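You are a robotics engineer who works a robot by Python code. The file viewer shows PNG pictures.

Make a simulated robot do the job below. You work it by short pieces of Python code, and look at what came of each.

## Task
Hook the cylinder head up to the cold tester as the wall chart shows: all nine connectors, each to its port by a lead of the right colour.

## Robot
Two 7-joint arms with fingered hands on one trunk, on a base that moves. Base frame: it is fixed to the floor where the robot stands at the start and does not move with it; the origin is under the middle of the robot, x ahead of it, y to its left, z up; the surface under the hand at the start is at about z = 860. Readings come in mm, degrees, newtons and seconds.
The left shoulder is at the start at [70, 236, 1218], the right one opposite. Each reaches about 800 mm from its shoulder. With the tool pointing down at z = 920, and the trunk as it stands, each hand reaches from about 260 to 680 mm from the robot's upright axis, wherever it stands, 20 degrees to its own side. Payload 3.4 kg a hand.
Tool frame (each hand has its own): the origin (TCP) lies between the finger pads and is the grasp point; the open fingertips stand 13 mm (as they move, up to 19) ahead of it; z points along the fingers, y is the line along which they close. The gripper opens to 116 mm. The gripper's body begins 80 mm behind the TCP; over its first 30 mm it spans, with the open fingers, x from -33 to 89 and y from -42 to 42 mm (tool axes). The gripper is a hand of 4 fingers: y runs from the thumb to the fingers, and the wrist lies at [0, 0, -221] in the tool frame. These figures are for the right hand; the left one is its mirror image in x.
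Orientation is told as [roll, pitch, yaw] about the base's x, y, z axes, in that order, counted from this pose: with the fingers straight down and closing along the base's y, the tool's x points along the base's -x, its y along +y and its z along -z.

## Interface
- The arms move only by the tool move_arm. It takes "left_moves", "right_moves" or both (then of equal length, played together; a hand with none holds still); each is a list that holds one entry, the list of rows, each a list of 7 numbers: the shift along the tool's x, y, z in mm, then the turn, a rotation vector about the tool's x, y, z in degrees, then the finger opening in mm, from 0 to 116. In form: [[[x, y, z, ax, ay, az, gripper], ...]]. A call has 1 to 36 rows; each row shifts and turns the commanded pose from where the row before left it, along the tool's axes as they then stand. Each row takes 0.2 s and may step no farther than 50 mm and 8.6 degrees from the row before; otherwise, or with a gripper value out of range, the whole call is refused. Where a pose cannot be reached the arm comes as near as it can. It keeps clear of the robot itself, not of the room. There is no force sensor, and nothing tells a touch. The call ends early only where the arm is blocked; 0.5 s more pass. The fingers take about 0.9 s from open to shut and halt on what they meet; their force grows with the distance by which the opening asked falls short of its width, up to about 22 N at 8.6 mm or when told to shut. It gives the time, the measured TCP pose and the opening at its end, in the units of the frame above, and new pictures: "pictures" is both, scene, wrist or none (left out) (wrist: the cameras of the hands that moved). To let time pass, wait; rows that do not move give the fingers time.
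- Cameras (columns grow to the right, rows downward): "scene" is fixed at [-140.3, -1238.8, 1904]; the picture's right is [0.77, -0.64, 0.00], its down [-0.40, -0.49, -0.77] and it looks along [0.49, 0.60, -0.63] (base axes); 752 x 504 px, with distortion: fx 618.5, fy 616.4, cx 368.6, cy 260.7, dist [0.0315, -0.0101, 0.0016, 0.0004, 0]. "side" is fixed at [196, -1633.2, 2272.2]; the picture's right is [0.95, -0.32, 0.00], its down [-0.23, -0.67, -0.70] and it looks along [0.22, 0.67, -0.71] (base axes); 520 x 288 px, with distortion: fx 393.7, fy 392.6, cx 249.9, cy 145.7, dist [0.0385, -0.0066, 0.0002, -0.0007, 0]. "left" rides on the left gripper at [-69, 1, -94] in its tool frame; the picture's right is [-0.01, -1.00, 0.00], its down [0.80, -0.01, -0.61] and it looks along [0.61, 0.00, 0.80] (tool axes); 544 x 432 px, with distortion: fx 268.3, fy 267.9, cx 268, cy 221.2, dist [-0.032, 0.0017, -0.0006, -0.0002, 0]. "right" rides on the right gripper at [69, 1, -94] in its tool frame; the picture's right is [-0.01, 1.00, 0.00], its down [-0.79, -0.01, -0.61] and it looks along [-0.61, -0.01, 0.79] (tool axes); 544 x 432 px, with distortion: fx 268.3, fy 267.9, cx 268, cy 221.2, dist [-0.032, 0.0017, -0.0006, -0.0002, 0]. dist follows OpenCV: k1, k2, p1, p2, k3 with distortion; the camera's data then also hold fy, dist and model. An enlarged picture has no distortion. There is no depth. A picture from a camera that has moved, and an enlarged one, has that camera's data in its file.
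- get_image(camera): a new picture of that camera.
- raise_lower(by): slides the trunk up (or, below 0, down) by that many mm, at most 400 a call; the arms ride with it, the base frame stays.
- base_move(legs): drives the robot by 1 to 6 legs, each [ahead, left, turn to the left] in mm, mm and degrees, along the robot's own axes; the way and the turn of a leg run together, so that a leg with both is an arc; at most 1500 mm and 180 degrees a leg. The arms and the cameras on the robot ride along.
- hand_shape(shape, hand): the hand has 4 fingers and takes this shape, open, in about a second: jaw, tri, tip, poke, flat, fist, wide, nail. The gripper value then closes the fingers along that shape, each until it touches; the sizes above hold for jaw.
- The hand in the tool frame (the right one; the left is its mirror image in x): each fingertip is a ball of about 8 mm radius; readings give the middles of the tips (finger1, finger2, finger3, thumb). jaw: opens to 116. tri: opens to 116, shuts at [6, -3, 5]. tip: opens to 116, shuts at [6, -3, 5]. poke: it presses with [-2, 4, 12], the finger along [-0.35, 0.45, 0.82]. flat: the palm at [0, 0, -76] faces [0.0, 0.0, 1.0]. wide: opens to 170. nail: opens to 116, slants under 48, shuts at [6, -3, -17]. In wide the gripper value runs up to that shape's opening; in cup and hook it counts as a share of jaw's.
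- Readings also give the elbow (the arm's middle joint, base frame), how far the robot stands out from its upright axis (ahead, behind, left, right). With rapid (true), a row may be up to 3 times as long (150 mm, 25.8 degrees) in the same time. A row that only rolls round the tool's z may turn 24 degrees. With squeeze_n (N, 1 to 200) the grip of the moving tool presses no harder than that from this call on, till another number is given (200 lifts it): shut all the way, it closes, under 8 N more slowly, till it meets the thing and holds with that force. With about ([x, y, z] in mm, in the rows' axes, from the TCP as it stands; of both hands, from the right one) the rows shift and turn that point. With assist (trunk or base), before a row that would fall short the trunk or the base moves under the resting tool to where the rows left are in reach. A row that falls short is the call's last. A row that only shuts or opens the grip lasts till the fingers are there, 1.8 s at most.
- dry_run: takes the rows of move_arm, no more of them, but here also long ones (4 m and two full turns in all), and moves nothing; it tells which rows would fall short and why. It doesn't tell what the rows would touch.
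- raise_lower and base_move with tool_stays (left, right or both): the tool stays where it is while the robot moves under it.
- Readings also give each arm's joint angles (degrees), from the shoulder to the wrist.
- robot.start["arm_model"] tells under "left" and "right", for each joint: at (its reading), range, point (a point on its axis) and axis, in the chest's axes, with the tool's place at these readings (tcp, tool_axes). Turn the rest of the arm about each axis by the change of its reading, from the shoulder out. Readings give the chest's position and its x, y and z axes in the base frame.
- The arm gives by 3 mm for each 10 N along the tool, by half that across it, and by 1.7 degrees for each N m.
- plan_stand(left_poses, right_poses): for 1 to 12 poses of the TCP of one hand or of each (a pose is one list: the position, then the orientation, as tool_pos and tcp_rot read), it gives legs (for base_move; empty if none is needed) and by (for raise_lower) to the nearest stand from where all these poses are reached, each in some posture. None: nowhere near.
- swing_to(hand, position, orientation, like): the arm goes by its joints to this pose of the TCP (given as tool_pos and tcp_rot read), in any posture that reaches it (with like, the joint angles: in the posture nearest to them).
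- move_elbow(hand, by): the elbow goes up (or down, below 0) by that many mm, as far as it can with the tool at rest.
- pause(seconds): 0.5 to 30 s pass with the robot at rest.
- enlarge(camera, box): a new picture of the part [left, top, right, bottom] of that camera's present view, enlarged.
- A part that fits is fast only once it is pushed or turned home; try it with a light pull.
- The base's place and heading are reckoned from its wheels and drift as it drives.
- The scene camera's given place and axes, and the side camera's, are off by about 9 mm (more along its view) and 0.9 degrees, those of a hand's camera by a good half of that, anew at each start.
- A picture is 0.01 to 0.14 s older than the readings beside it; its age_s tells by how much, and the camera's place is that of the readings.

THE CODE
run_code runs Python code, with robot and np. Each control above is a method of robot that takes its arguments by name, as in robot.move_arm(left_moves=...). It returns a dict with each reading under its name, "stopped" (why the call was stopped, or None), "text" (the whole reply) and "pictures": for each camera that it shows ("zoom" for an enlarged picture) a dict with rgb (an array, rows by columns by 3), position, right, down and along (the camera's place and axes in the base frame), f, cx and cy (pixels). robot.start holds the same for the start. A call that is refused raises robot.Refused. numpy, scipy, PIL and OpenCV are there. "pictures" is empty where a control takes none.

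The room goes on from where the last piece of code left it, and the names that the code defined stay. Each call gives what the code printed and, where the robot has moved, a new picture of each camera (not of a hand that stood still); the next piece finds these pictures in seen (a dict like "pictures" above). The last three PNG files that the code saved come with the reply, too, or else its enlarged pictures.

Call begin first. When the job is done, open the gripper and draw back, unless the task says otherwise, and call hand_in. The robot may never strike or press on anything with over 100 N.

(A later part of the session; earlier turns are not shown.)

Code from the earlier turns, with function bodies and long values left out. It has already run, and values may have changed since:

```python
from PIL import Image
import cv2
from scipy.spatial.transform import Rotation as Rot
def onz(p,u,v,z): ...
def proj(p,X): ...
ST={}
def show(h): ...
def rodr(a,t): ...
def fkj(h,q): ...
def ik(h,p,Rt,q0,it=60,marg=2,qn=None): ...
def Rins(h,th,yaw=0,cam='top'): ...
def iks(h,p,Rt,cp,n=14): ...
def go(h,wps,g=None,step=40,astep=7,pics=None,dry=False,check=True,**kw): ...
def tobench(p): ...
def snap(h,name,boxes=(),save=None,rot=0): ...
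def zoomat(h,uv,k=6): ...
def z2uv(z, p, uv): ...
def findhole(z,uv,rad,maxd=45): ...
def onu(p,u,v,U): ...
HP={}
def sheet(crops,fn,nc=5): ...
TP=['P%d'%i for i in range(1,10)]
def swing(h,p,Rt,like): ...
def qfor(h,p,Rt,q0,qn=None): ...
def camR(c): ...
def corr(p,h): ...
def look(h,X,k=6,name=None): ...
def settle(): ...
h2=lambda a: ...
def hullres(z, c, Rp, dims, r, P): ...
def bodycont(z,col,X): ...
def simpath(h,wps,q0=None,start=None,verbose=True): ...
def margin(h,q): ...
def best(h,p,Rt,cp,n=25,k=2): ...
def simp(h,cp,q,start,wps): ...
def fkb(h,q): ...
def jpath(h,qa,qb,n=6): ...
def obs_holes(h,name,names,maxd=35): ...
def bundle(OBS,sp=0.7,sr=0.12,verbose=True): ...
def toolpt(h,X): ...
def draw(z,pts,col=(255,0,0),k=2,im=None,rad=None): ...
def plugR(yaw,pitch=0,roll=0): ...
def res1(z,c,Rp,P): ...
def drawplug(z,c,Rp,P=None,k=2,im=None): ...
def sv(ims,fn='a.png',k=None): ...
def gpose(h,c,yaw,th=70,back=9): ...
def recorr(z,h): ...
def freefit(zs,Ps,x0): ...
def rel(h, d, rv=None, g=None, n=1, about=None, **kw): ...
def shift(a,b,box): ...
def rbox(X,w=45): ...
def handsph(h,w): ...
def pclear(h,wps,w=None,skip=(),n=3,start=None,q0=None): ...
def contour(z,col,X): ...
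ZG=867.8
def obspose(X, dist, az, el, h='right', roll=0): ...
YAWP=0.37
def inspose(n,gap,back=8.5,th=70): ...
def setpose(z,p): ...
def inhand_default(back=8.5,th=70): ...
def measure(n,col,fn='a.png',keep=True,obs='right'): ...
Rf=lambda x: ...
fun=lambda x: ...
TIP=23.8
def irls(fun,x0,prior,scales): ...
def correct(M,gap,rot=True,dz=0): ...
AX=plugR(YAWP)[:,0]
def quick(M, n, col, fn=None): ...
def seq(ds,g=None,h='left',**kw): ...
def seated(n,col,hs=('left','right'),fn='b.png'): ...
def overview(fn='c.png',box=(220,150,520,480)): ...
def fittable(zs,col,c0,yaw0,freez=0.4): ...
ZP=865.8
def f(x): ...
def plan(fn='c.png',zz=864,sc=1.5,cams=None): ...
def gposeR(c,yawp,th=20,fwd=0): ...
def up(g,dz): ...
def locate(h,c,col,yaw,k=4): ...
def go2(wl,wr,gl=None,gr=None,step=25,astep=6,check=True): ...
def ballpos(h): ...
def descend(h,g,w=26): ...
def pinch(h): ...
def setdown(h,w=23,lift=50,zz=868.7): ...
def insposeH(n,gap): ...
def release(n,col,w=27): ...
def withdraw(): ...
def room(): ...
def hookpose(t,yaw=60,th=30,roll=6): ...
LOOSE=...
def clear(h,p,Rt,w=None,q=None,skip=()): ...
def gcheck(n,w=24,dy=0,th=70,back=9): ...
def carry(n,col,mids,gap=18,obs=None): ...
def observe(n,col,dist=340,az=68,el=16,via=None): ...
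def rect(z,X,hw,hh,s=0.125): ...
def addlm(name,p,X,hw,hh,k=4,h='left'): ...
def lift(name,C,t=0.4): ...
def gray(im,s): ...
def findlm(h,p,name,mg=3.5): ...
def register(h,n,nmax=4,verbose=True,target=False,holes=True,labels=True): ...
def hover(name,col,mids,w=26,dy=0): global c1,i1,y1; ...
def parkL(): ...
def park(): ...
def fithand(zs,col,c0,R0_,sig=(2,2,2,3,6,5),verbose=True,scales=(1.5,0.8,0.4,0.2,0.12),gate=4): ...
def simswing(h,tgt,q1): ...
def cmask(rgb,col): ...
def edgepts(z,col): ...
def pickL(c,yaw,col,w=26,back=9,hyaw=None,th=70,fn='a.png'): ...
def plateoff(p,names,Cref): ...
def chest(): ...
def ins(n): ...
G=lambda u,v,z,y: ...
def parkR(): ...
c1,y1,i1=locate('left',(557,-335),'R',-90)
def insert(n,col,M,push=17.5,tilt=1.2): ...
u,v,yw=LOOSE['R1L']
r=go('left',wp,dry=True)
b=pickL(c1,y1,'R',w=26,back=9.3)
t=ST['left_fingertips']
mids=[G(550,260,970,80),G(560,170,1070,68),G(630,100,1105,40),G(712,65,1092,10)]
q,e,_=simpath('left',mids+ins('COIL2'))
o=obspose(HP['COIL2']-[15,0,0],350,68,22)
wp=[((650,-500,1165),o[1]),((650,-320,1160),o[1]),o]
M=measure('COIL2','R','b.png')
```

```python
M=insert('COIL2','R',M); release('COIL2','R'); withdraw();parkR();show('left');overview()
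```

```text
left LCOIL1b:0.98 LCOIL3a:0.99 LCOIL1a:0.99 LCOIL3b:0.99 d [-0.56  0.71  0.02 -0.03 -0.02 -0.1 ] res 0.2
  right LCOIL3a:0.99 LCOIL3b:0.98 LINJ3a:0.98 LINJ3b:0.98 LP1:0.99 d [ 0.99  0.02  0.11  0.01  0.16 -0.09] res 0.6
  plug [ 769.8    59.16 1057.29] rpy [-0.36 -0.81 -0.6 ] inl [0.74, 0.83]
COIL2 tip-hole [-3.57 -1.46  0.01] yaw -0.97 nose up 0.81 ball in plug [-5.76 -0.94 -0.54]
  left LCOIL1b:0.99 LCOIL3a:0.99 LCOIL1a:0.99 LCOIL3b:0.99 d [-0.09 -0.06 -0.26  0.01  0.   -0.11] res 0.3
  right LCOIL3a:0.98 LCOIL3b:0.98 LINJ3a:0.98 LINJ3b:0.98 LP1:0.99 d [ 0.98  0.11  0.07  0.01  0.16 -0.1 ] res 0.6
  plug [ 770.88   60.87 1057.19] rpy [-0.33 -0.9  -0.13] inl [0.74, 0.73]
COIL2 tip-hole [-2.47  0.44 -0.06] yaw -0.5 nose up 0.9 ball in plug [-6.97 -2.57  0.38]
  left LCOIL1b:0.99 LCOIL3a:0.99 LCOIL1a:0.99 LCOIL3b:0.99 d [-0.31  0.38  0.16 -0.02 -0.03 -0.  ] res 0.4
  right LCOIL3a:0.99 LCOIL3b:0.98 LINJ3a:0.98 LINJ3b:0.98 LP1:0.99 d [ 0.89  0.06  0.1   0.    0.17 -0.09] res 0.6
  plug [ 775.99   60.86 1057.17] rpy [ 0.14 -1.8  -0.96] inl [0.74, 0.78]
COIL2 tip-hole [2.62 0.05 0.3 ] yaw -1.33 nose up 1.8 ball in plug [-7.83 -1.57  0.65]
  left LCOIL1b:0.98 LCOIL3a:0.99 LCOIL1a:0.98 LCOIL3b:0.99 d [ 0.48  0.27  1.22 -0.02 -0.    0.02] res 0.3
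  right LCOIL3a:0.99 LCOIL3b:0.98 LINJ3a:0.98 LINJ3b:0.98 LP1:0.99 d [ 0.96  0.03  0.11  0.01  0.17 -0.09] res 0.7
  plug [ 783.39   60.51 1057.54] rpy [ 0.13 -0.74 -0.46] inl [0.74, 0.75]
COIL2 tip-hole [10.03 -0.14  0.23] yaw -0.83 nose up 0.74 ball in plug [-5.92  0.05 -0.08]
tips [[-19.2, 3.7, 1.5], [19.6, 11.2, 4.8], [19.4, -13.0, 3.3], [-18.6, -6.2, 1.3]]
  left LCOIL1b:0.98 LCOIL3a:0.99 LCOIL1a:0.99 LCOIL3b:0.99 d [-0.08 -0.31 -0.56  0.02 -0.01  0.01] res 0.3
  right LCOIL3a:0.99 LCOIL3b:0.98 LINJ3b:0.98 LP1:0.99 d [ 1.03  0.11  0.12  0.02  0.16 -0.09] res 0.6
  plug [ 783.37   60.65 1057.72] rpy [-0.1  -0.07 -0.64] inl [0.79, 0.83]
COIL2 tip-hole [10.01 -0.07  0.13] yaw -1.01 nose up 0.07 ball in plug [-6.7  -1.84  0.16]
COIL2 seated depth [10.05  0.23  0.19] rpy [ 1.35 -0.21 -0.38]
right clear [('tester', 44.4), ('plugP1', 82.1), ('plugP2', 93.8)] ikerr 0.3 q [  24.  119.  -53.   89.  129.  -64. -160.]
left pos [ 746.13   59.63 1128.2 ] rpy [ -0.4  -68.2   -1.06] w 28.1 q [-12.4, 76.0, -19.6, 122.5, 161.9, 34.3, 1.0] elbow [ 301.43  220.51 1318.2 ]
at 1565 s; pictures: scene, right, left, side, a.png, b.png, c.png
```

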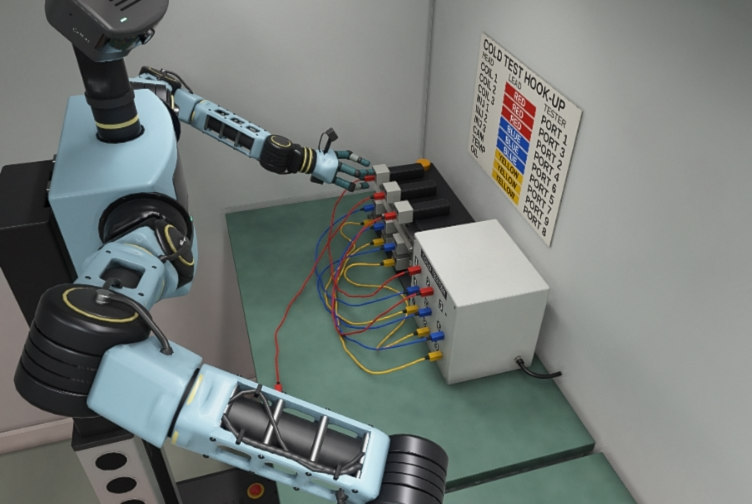

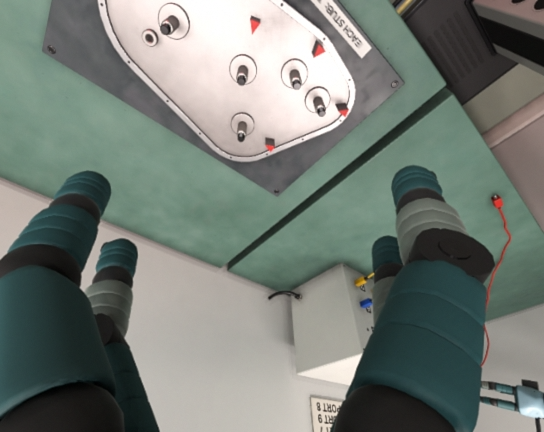

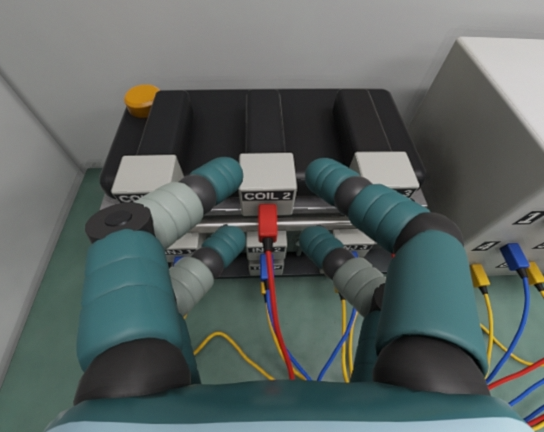

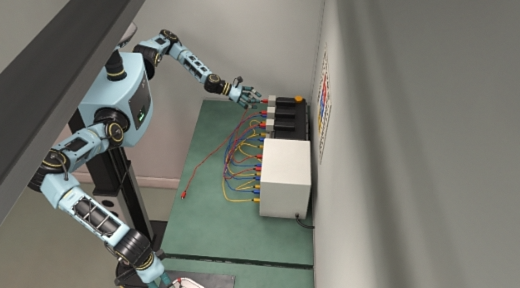

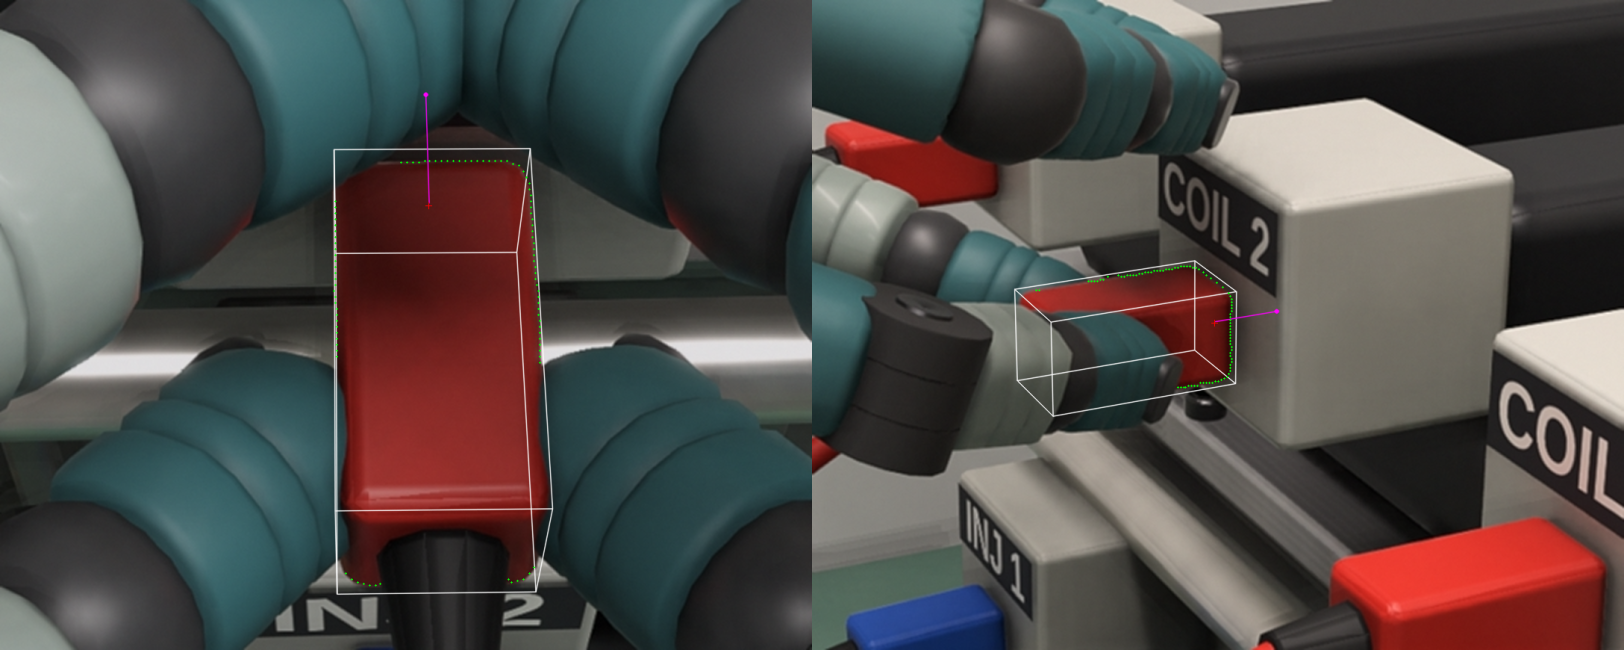

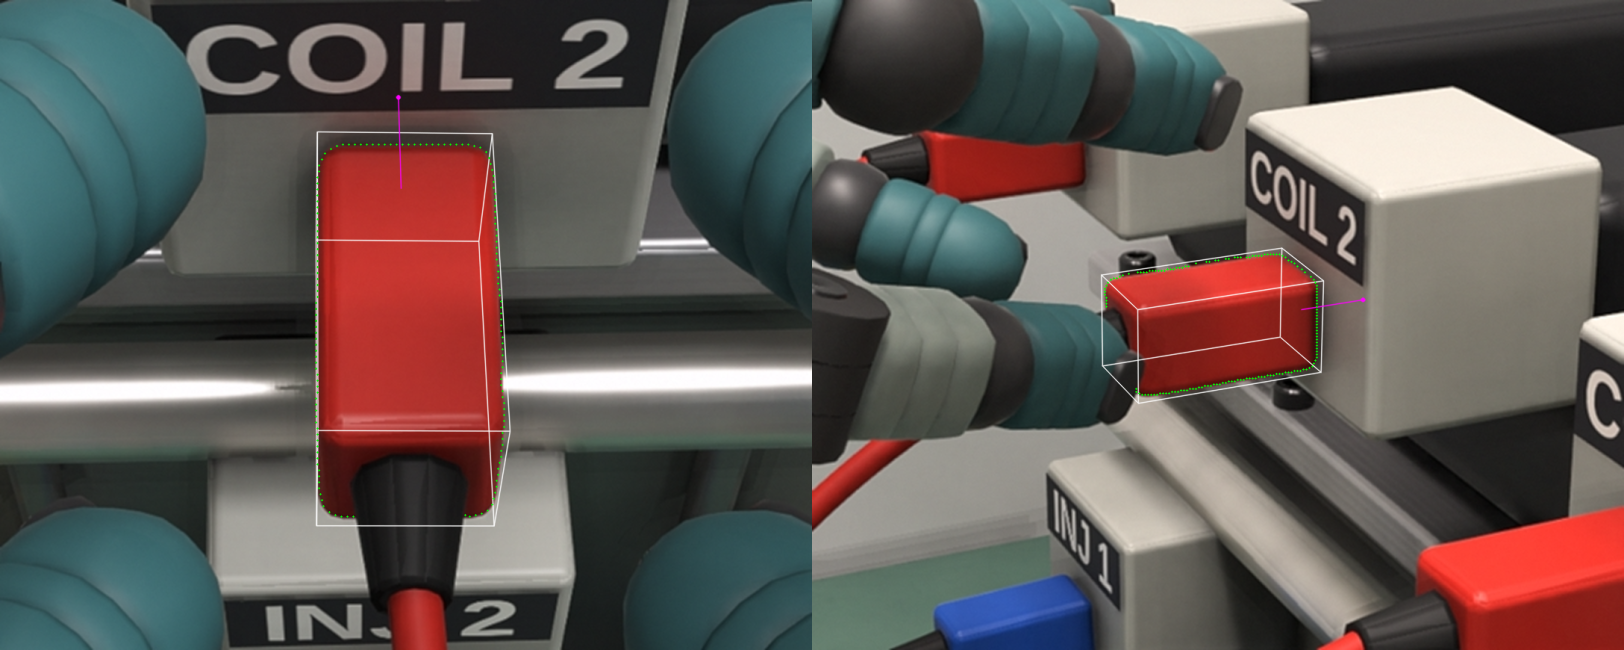

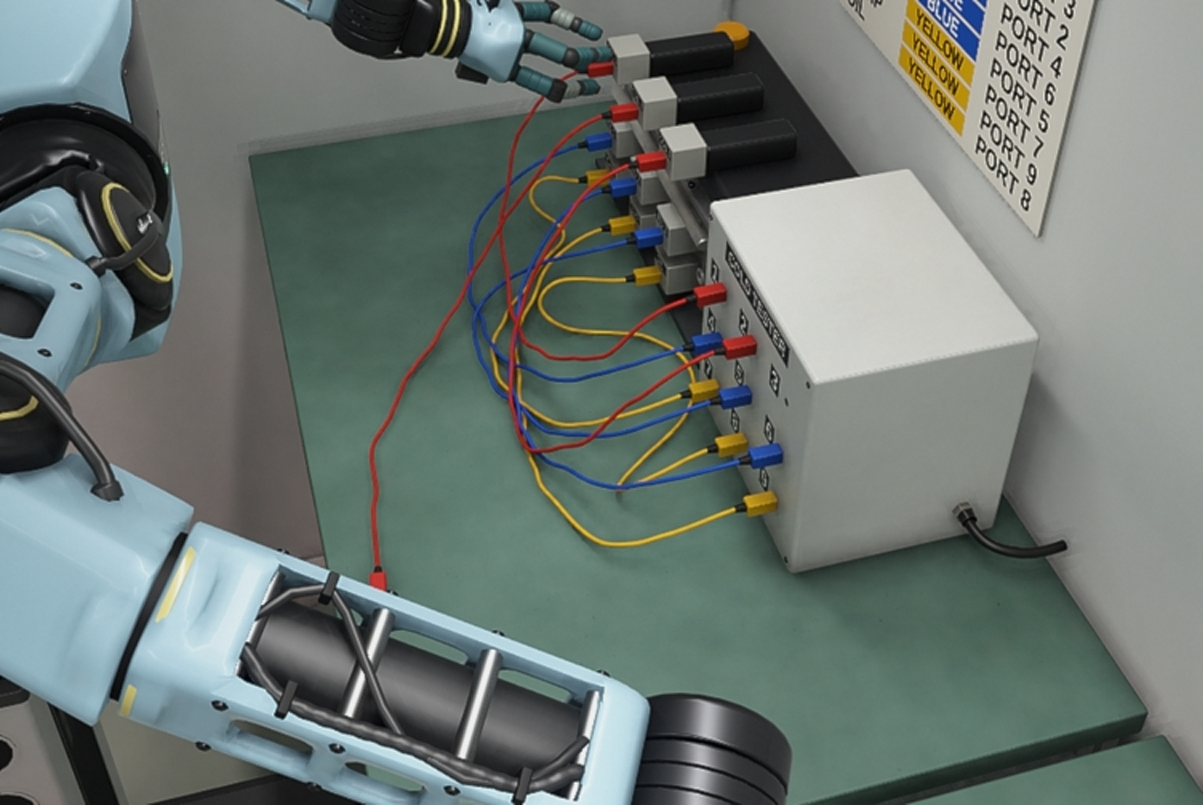

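```python
ps=corr(tobench(robot.get_image(camera='scene')['pictures']['scene']),'scene')
X=onz(ps,278.5,390,ZP);print(X)
LOOSE['R1R']=(X[0],X[1],-98)
mids=[((705,-20,1135),Rins('left',70,-5)),((650,-170,1125),Rins('left',70,-35)),((560,-280,1070),Rins('left',70,-68)),((470,-315,990),Rins('left',70,-92))]
u,v,yw=LOOSE['R1R'];wp=mids+[up(gpose('left',(u,v,ZG),yw),42),gpose('left',(u,v,ZG),yw)]
q,e,_=simpath('left',wp);r=go('left',wp,dry=True)
if e<4 and r['text'].startswith('every row'): hover('R1R','R',mids,w=26)
```

```text
[ 449.57 -324.26  865.8 ]
   [ 705.  -20. 1135.] [-12.  69. -25. 134. 156.  44.  -6.] err 0.0 elbow [ 292.  211. 1284.]
   [ 650. -170. 1125.] [  1.  64. -45. 136. 162.  27. -25.] err 0.1 elbow [ 312.  197. 1260.]
   [ 560. -280. 1070.] [ 32.  59. -84. 125. 162.   5. -31.] err 0.1 elbow [ 381.  178. 1257.]
   [ 470. -315.  990.] [ 37.  47. -99. 108. 156. -15. -36.] err 0.1 elbow [ 411.  141. 1229.]
   [ 450. -318.  929.] [ 31.  39. -97.  92. 155. -25. -42.] err 0.1 elbow [ 406.  111. 1199.]
   [ 450. -318.  887.] [ 26.  34. -94.  80. 156. -30. -48.] err 0.1 elbow [ 396.   88. 1177.]
every row is in reach
R1R [('plugINJ3', 225.3), ('plugOIL', 228.4), ('plugP4', 231.1)]
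left clear [('R1R', 31.6), ('plugCOIL2', 39.3), ('table', 43.0)] ikerr 0.3 q [ 32.  39. -98.  92. 156. -25. -43.]
plug on table [ 450.64 -327.2   865.8   -98.18] inliers [0.94]
left pos [ 447.84 -319.54  929.9 ] rpy [ -0.2  -70.   -97.76] w 25.1 q [20.8, 40.0, -84.4, 93.0, 136.5, -28.5, -30.5] elbow [ 373.7   114.32 1184.6 ]
at 1569 s; pictures: scene, left, side, a.png
```

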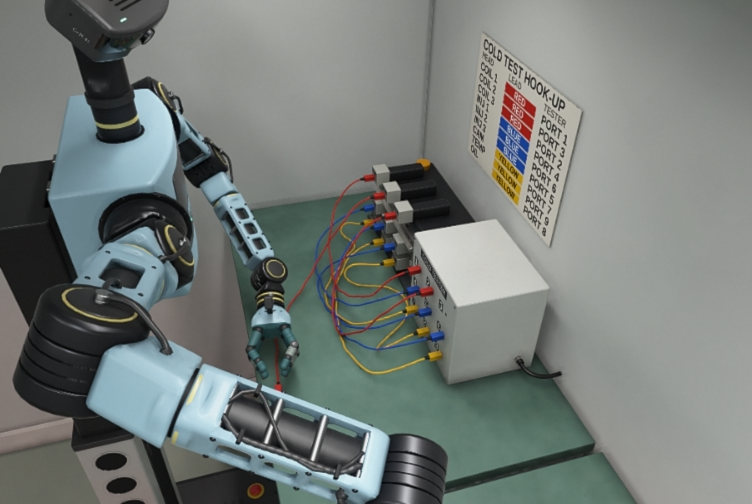

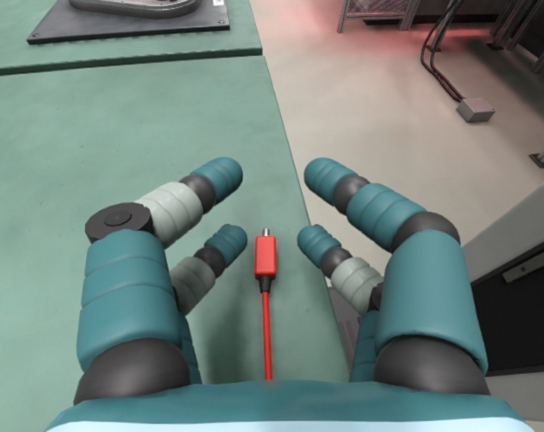

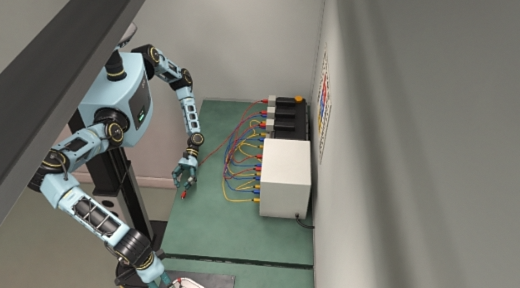

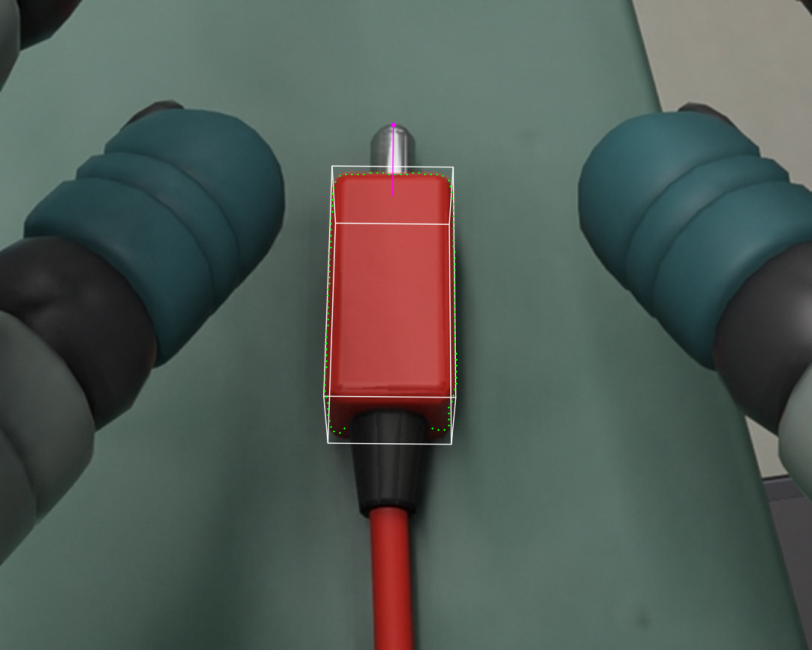

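```python
del LOOSE['R1R']
b=pickL(c1,y1,'R',w=26,back=9.8)
t=ST['left_fingertips'];print(t)
mids=[G(470,-335,960,-95),G(550,-400,1035,-85),G(660,-455,1050,-68),G(715,-455,1040,-44),G(728,-415,1045,-18)]
q,e,_=simpath('left',mids+ins('P3'))
```

```text
plug on table [ 450.03 -327.84  865.8   -98.15] inliers [0.96]
ball [ 453.91 -316.62  868.38]
tips [[-19.3, 4.7, 1.3], [19.4, 12.6, 3.9], [19.7, -12.3, 4.0], [-19.3, -5.5, 0.9]]
  plug [ 452.61 -325.5   895.41] rpy [ -0.68  -0.12 -98.48] inl [0.81]
ball in plug [-8.78 -0.95  0.88]
[[-19.3, 4.7, 1.3], [19.4, 12.6, 3.9], [19.7, -12.3, 4.0], [-19.3, -5.5, 0.9]]
   [ 471. -329.  979.] [ 28.  44. -87. 103. 132. -22. -18.] err 0.0 elbow [ 393.  126. 1205.]
   [ 549. -394. 1054.] [  54.   34. -104.  108.  131.   -0.    8.] err 0.0 elbow [ 484.   89. 1251.]
   [ 658. -449. 1069.] [  65.   17. -109.   93.  145.   16.   14.] err 0.0 elbow [ 532.   15. 1276.]
   [ 710. -451. 1059.] [  63.    8. -110.   87.  158.   42.   12.] err 0.0 elbow [ 532.  -31. 1264.]
   [ 722. -413. 1064.] [  56.    2. -104.   85.  162.   71.   10.] err 0.0 elbow [ 514.  -60. 1237.]
   [ 727. -362. 1061.] [  51.   -0. -101.   83.  162.   87.   13.] err 0.0 elbow [ 502.  -71. 1222.]
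   [ 752. -362. 1053.] [ 51.  -1. -99.  77. 162.  82.  13.] err 0.0 elbow [ 502.  -76. 1223.]
   [ 782. -361. 1053.] [ 52.  -3. -97.  70. 162.  76.  12.] err 0.0 elbow [ 503.  -83. 1226.]
at 1583 s; pictures: scene, left, side, a.png
```

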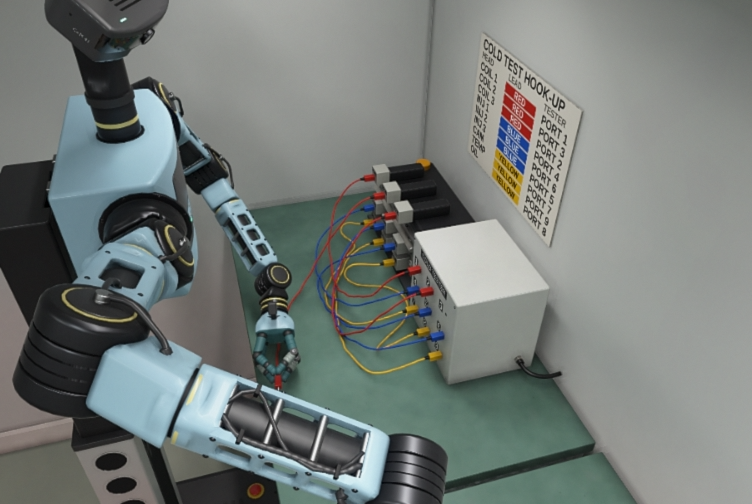

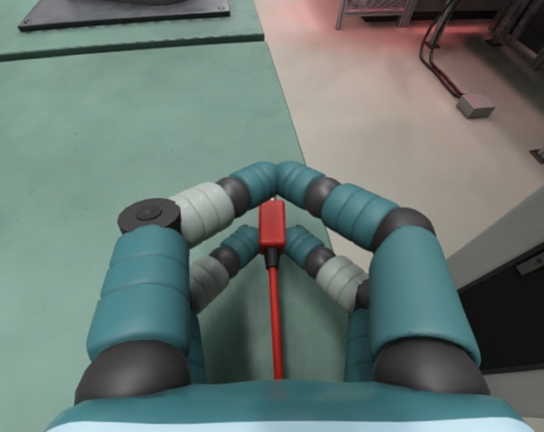

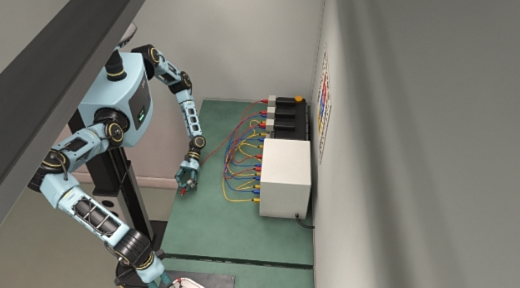

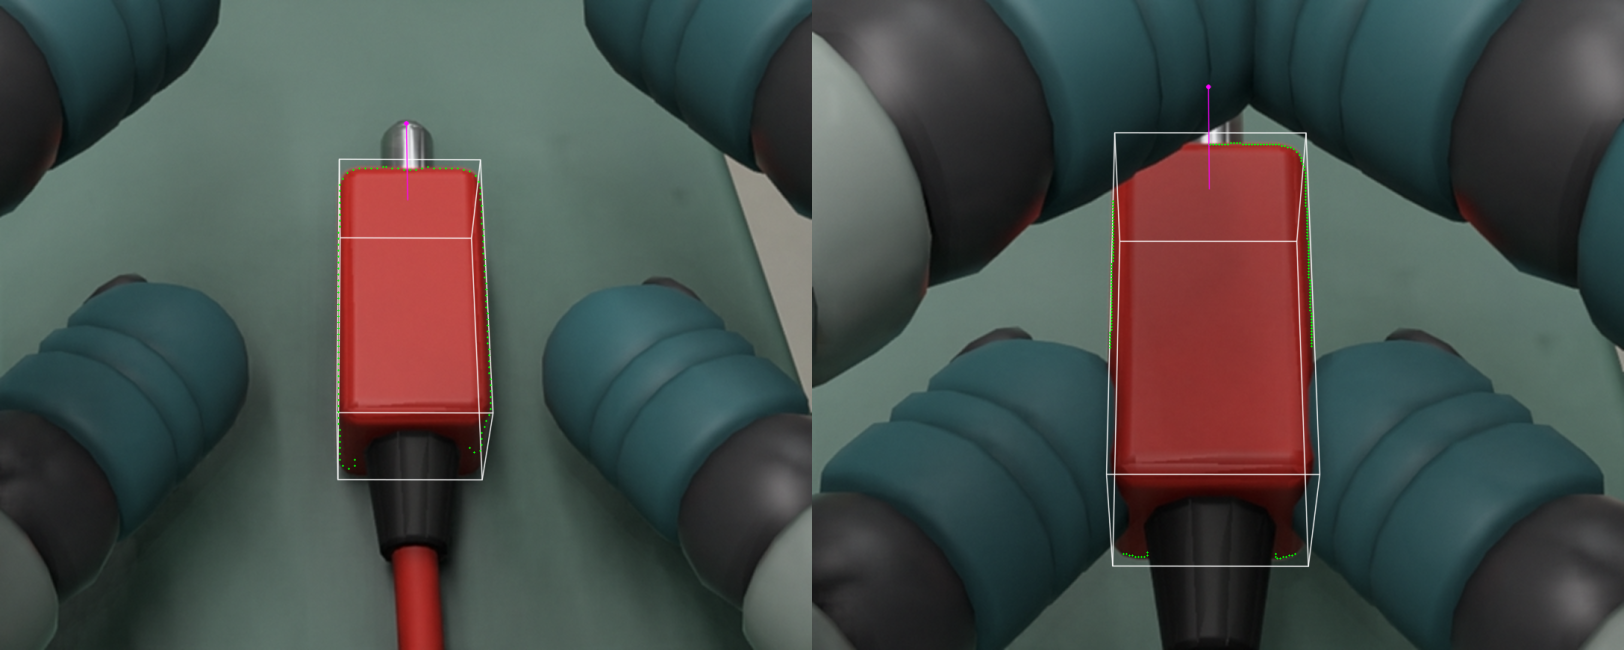

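```python
carry('P3','R',mids)
M=observe('P3','R',310,72,23)
```

```text
left clear [('tester', 28.4), ('plugP2', 38.9), ('plugP6', 45.7)] ikerr 0.3 q [  52.   -2. -100.   77.  163.   82.   13.]
left pos [ 752.17 -362.46 1050.2 ] rpy [ -0.7  -69.9    1.14] w 11.1 q [33.9, -1.3, -79.6, 76.7, 142.7, 74.5, -0.6] elbow [ 446.6   -71.56 1176.1 ]
right clear [('tester', 117.4), ('plugP6', 186.0), ('wallB', 207.8)] ikerr 0.3 q [  35.   54.  -34.   95.   84.  -78. -140.]
  left CT4:1.00 CT3:1.00 CT2:1.00 LP2:0.98 LP4:0.94 d [ 1.56 -0.27 -1.97  0.03  0.02 -0.05] res 0.5
  right LP3:0.98 CT4:0.97 CT3:1.00 CT2:0.99 CT1:0.99 d [-0.07  0.56  0.25 -0.01 -0.02  0.01] res 0.5
  plug [ 759.18 -361.18 1031.87] rpy [-0.72 -1.5   0.45] inl [0.77, 0.92]
P3 tip-hole [-17.18  -0.51  -0.26] yaw 0.08 nose up 1.5 ball in plug [-10.    -1.37  -0.45]
at 1606 s; pictures: scene, right, left, side, b.png
```

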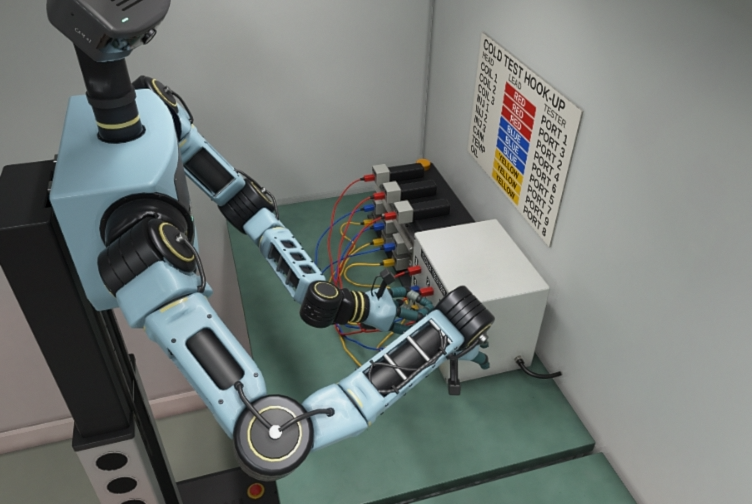

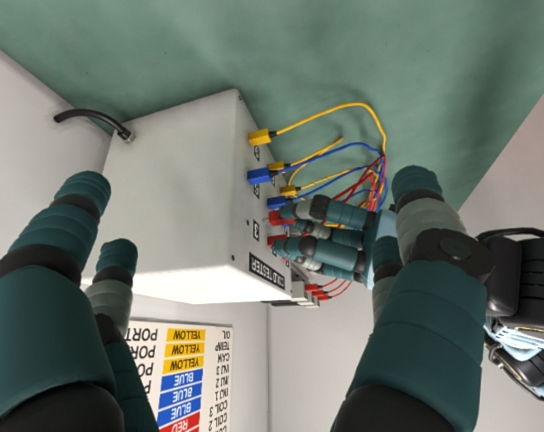

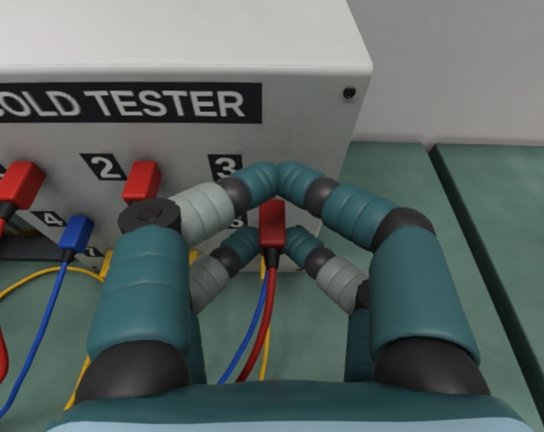

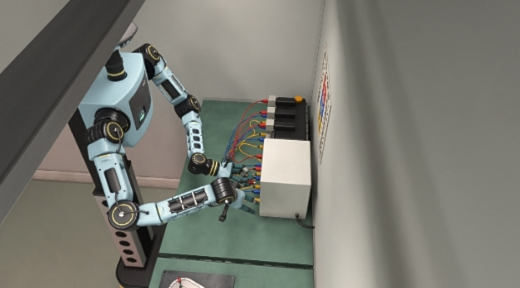

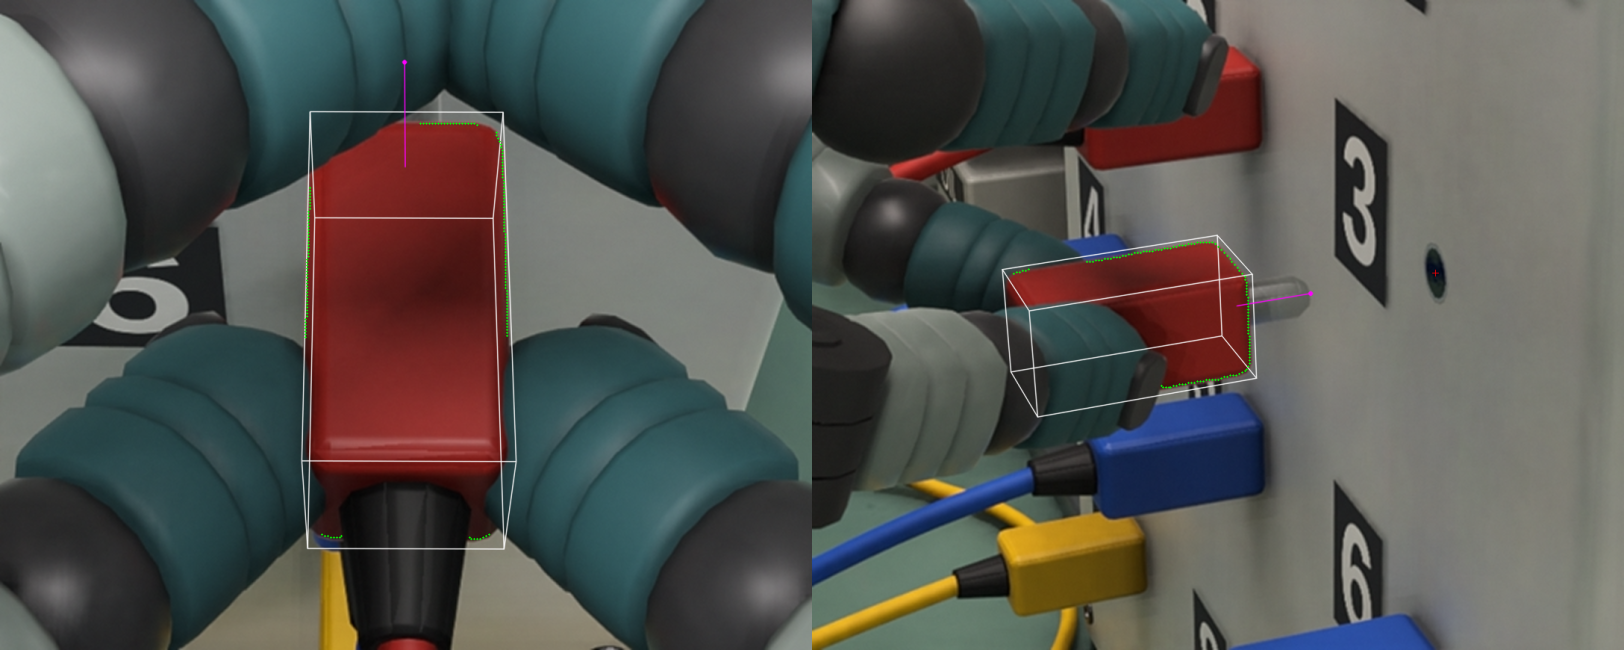

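```python
M=insert('P3','R',M,tilt=0.8); release('P3','R'); withdraw();show('left')
```

```text
left CT4:0.99 CT3:1.00 CT2:1.00 LP2:0.98 LP4:0.93 d [ 0.32  0.92  0.1   0.03  0.04 -0.02] res 0.6
  right CT4:0.97 CT3:1.00 CT2:0.99 CT1:0.99 CT0:0.99 d [-0.02  0.63  0.1   0.01 -0.03 -0.02] res 0.5
  plug [ 773.52 -360.72 1032.11] rpy [-0.51 -0.09  0.07] inl [0.77, 0.9]
P3 tip-hole [-2.83 -0.3  -0.61] yaw -0.3 nose up 0.09 ball in plug [-9.01 -1.09 -0.34]
  left CT4:0.99 CT3:1.00 CT2:1.00 LP2:0.98 LP4:0.92 d [ 0.77  0.31  0.15 -0.   -0.02 -0.03] res 0.5
  right CT4:0.94 CT3:0.98 CT2:0.99 CT1:0.99 CT0:0.99 d [-0.08  0.62  0.06  0.01 -0.03 -0.02] res 0.4
  plug [ 779.63 -360.17 1033.58] rpy [-0.71  2.36 -0.09] inl [0.81, 0.85]
P3 tip-hole [ 3.26  0.14 -0.15] yaw -0.46 nose up -2.36 ball in plug [-8.73 -1.36 -0.29]
  left CT4:0.97 CT3:0.99 CT2:1.00 LP2:0.96 LP4:0.92 d [-0.09 -0.5   0.07  0.01 -0.01 -0.07] res 0.4
  right CT2:0.95 CT1:0.99 CT0:0.99 d [-0.12  0.32 -0.01 -0.02 -0.03  0.  ] res 0.3
  plug [ 786.6  -360.39 1032.79] rpy [-0.3   0.94 -0.17] inl [0.79, 0.88]
P3 tip-hole [10.24 -0.16 -0.35] yaw -0.54 nose up -0.94 ball in plug [-9.39 -1.02 -0.82]
tips [[-19.3, 4.7, 1.3], [19.4, 12.6, 3.9], [19.1, -11.2, 4.0], [-19.3, -5.5, 0.9]]
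  left CT4:0.97 CT3:0.99 CT2:0.99 LP2:0.96 LP4:0.92 d [-0.21 -0.34  0.44  0.07  0.01  0.02] res 0.6
  right CT3:0.91 CT2:0.97 CT1:0.99 CT0:0.99 d [-0.12  0.38 -0.02 -0.01 -0.02 -0.01] res 0.3
  plug [ 786.39 -360.24 1032.83] rpy [-0.38  0.86 -0.43] inl [0.81, 0.89]
P3 tip-hole [10.04 -0.12 -0.28] yaw -0.8 nose up -0.86 ball in plug [-8.5  -1.14  0.05]
P3 seated depth [10.08  0.03 -0.06] rpy [ 0.27  0.39 -0.7 ]
left pos [ 747.04 -359.25 1103.4 ] rpy [  0.   -69.1    0.54] w 27.0 q [33.0, 0.0, -74.4, 87.7, 144.4, 79.1, -11.2] elbow [ 445.22  -68.67 1173.8 ]
at 1663 s; pictures: scene, left, side, a.png, b.png
```

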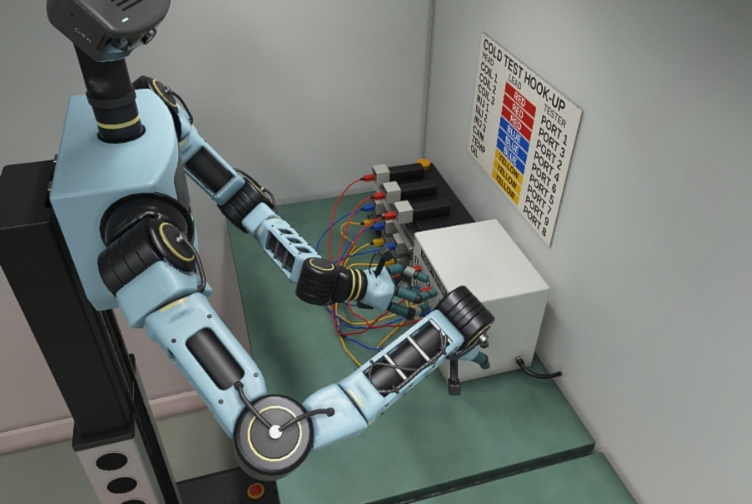

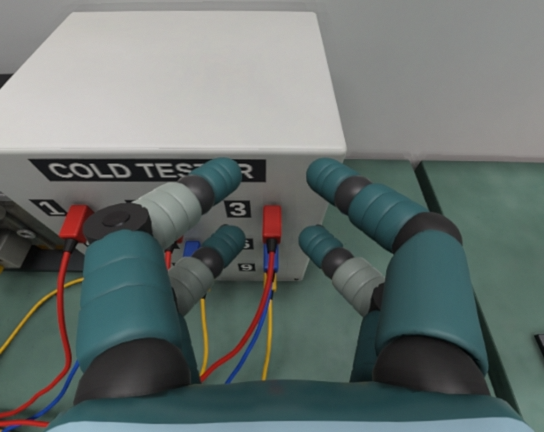

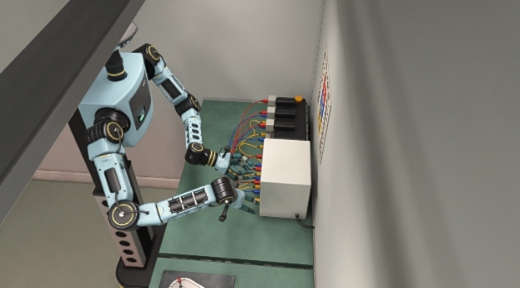

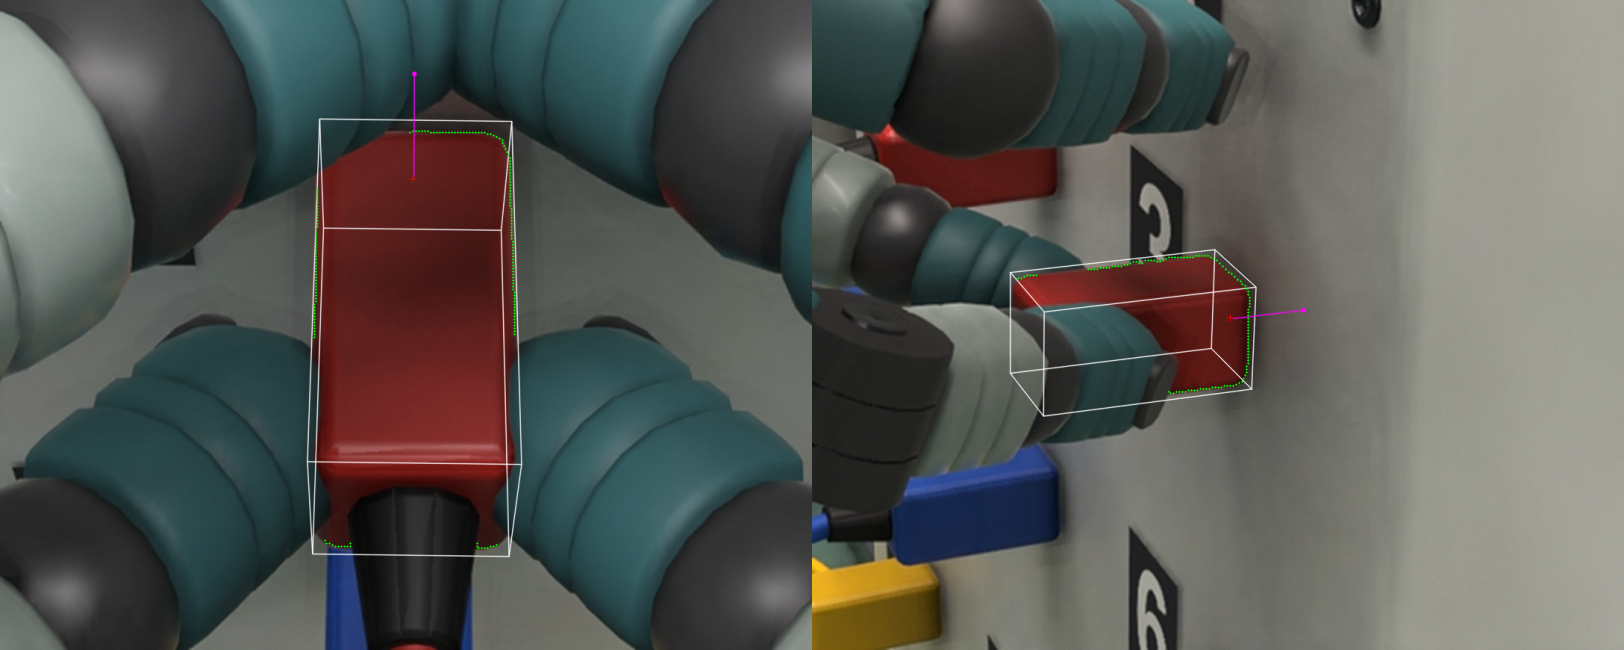

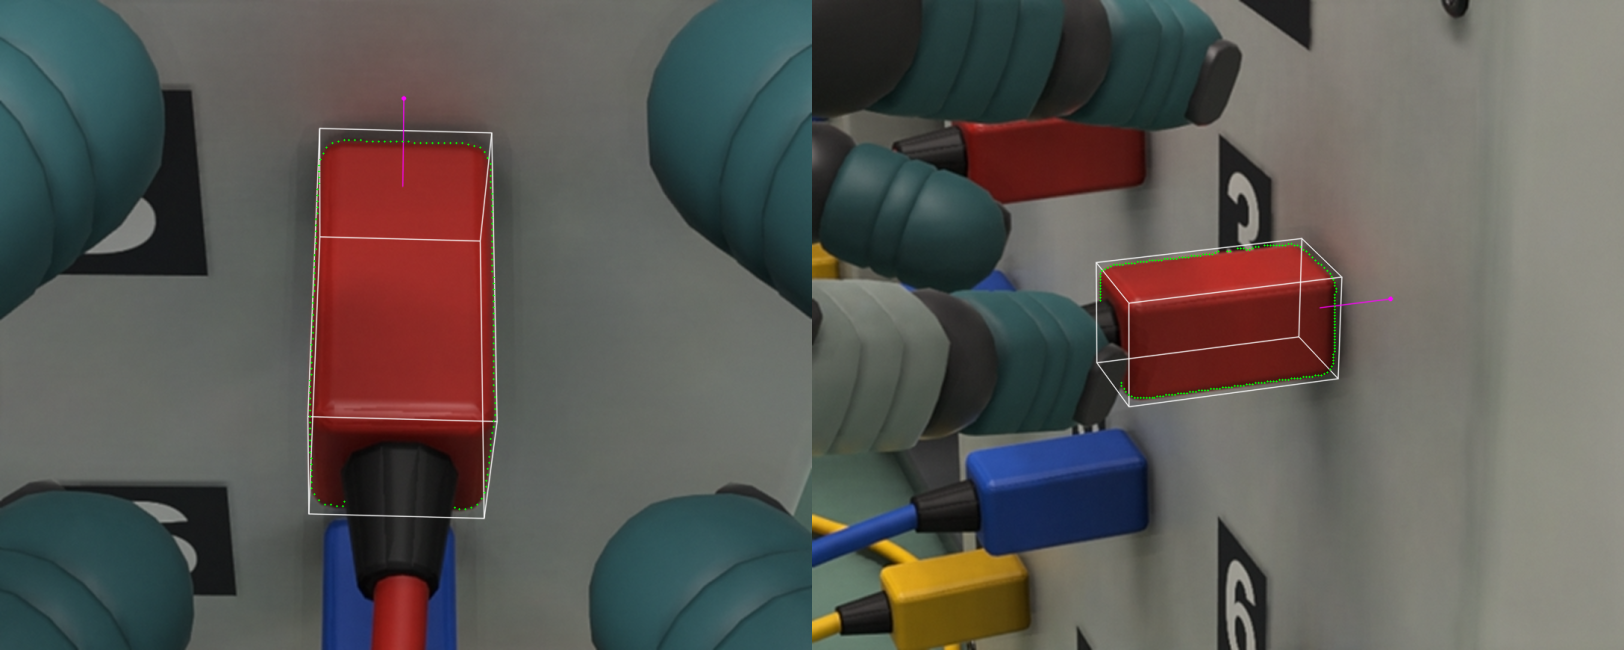

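```python
wp=[((710,-330,1135),Rins('left',70,0)),((690,-120,1160),Rins('left',72,8)),((660,80,1165),Rins('left',72,30)),((620,200,1160),Rins('left',72,50))]
q,e,_=simpath('left',wp);assert e<3 and pclear('left',wp)>15
go('left',wp)
COL={n:c for ns,c in((['P1','P2','P3','COIL1','COIL2','COIL3'],'R'),(['P4','P5','P6','INJ1','INJ2','INJ3'],'B'),(['P7','P8','P9','CAM','TEMP','OIL'],'Y')) for n in ns}
def survey(names,ref,fn,h='right'):
    p,ob=register(h,ref,nmax=6);tiles=[]
    for n in names:
        c0=HP[n]-AX*14;z=setpose(zoomat(h,proj(p,c0)[0],6),p)
        c,Rp,ims=fithand([z],COL[n],c0,plugR(YAWP),sig=(3,0.3,0.5,2,3,1.5),verbose=False,gate=2.5)
        d=plugR(YAWP).T@(c+Rp[:,0]*TIP-HP[n]);print(n,'depth',np.round(d,2),'pitch',round(Rot.from_matrix(Rp).as_euler('xyz',degrees=True)[1],1))
        uv=proj(z,c0+AX*5)[0];s=z['f']/((c0-z['position'])@z['along'])
        Mx=np.array([[-8/s,0,265+uv[0]*8/s],[0,-8/s,165+uv[1]*8/s]]);t=cv2.warpAffine(z['rgb'],Mx,(530,330),flags=cv2.INTER_CUBIC)
        cv2.putText(t,'%s %.1f'%(n,d[0]),(8,24),0,0.8,(255,255,255),2);tiles.append(t)
    Image.fromarray(np.vstack([np.hstack(tiles[i:i+3]) for i in range(0,len(tiles),3)])).save(fn)
o=obspose(HP['P5']-[15,0,0],350,75,14);assert pclear('right',[o])>10;go('right',[o])
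survey(TP,'P5','a.png')
```

```text
[ 710. -330. 1135.] [ 31.   7. -75. 103. 144.  86. -16.] err 0.0 elbow [ 438.  -35. 1165.]
   [ 690. -120. 1160.] [ 22.  46. -65. 135. 148.  85. -10.] err 0.0 elbow [ 381.  138. 1209.]
   [ 660.   80. 1165.] [ 12.  78. -52. 141. 158.  88.  14.] err 0.0 elbow [ 324.  222. 1324.]
   [ 620.  200. 1160.] [-43.  74.   7. 136. 162.  89.  16.] err 0.2 elbow [ 262.  223. 1326.]
left clear [('plugP3', 47.6), ('tester', 49.0), ('plugP2', 59.2)] ikerr 0.3 q [-45.  77.   7. 136. 163.  90.  19.]
right clear [('tester', 88.4), ('plugP3', 122.1), ('plugP6', 133.0)] ikerr 0.0 q [  25.   48.  -33.   86.   88.  -67. -155.]
  right CT3:0.99 CT4:0.96 d [-0.74 -0.65  0.1   0.08 -0.06  0.03] res 0.2
P1 depth [9.74 0.03 0.27] pitch -2.0
P2 depth [12.17  0.   -0.23] pitch 0.6
P3 depth [ 9.73 -0.   -0.11] pitch 0.8
P4 depth [10.11 -0.08  0.06] pitch -0.5
P5 depth [ 9.94 -0.04  0.08] pitch -0.3
P6 depth [ 9.89 -0.12  0.07] pitch -1.0
P7 depth [10.08  0.16  0.01] pitch -0.5
P8 depth [9.95 0.08 0.11] pitch -0.1
P9 depth [ 9.9  -0.37  0.17] pitch -1.1
at 1669 s; pictures: scene, right, left, side, a.png
```

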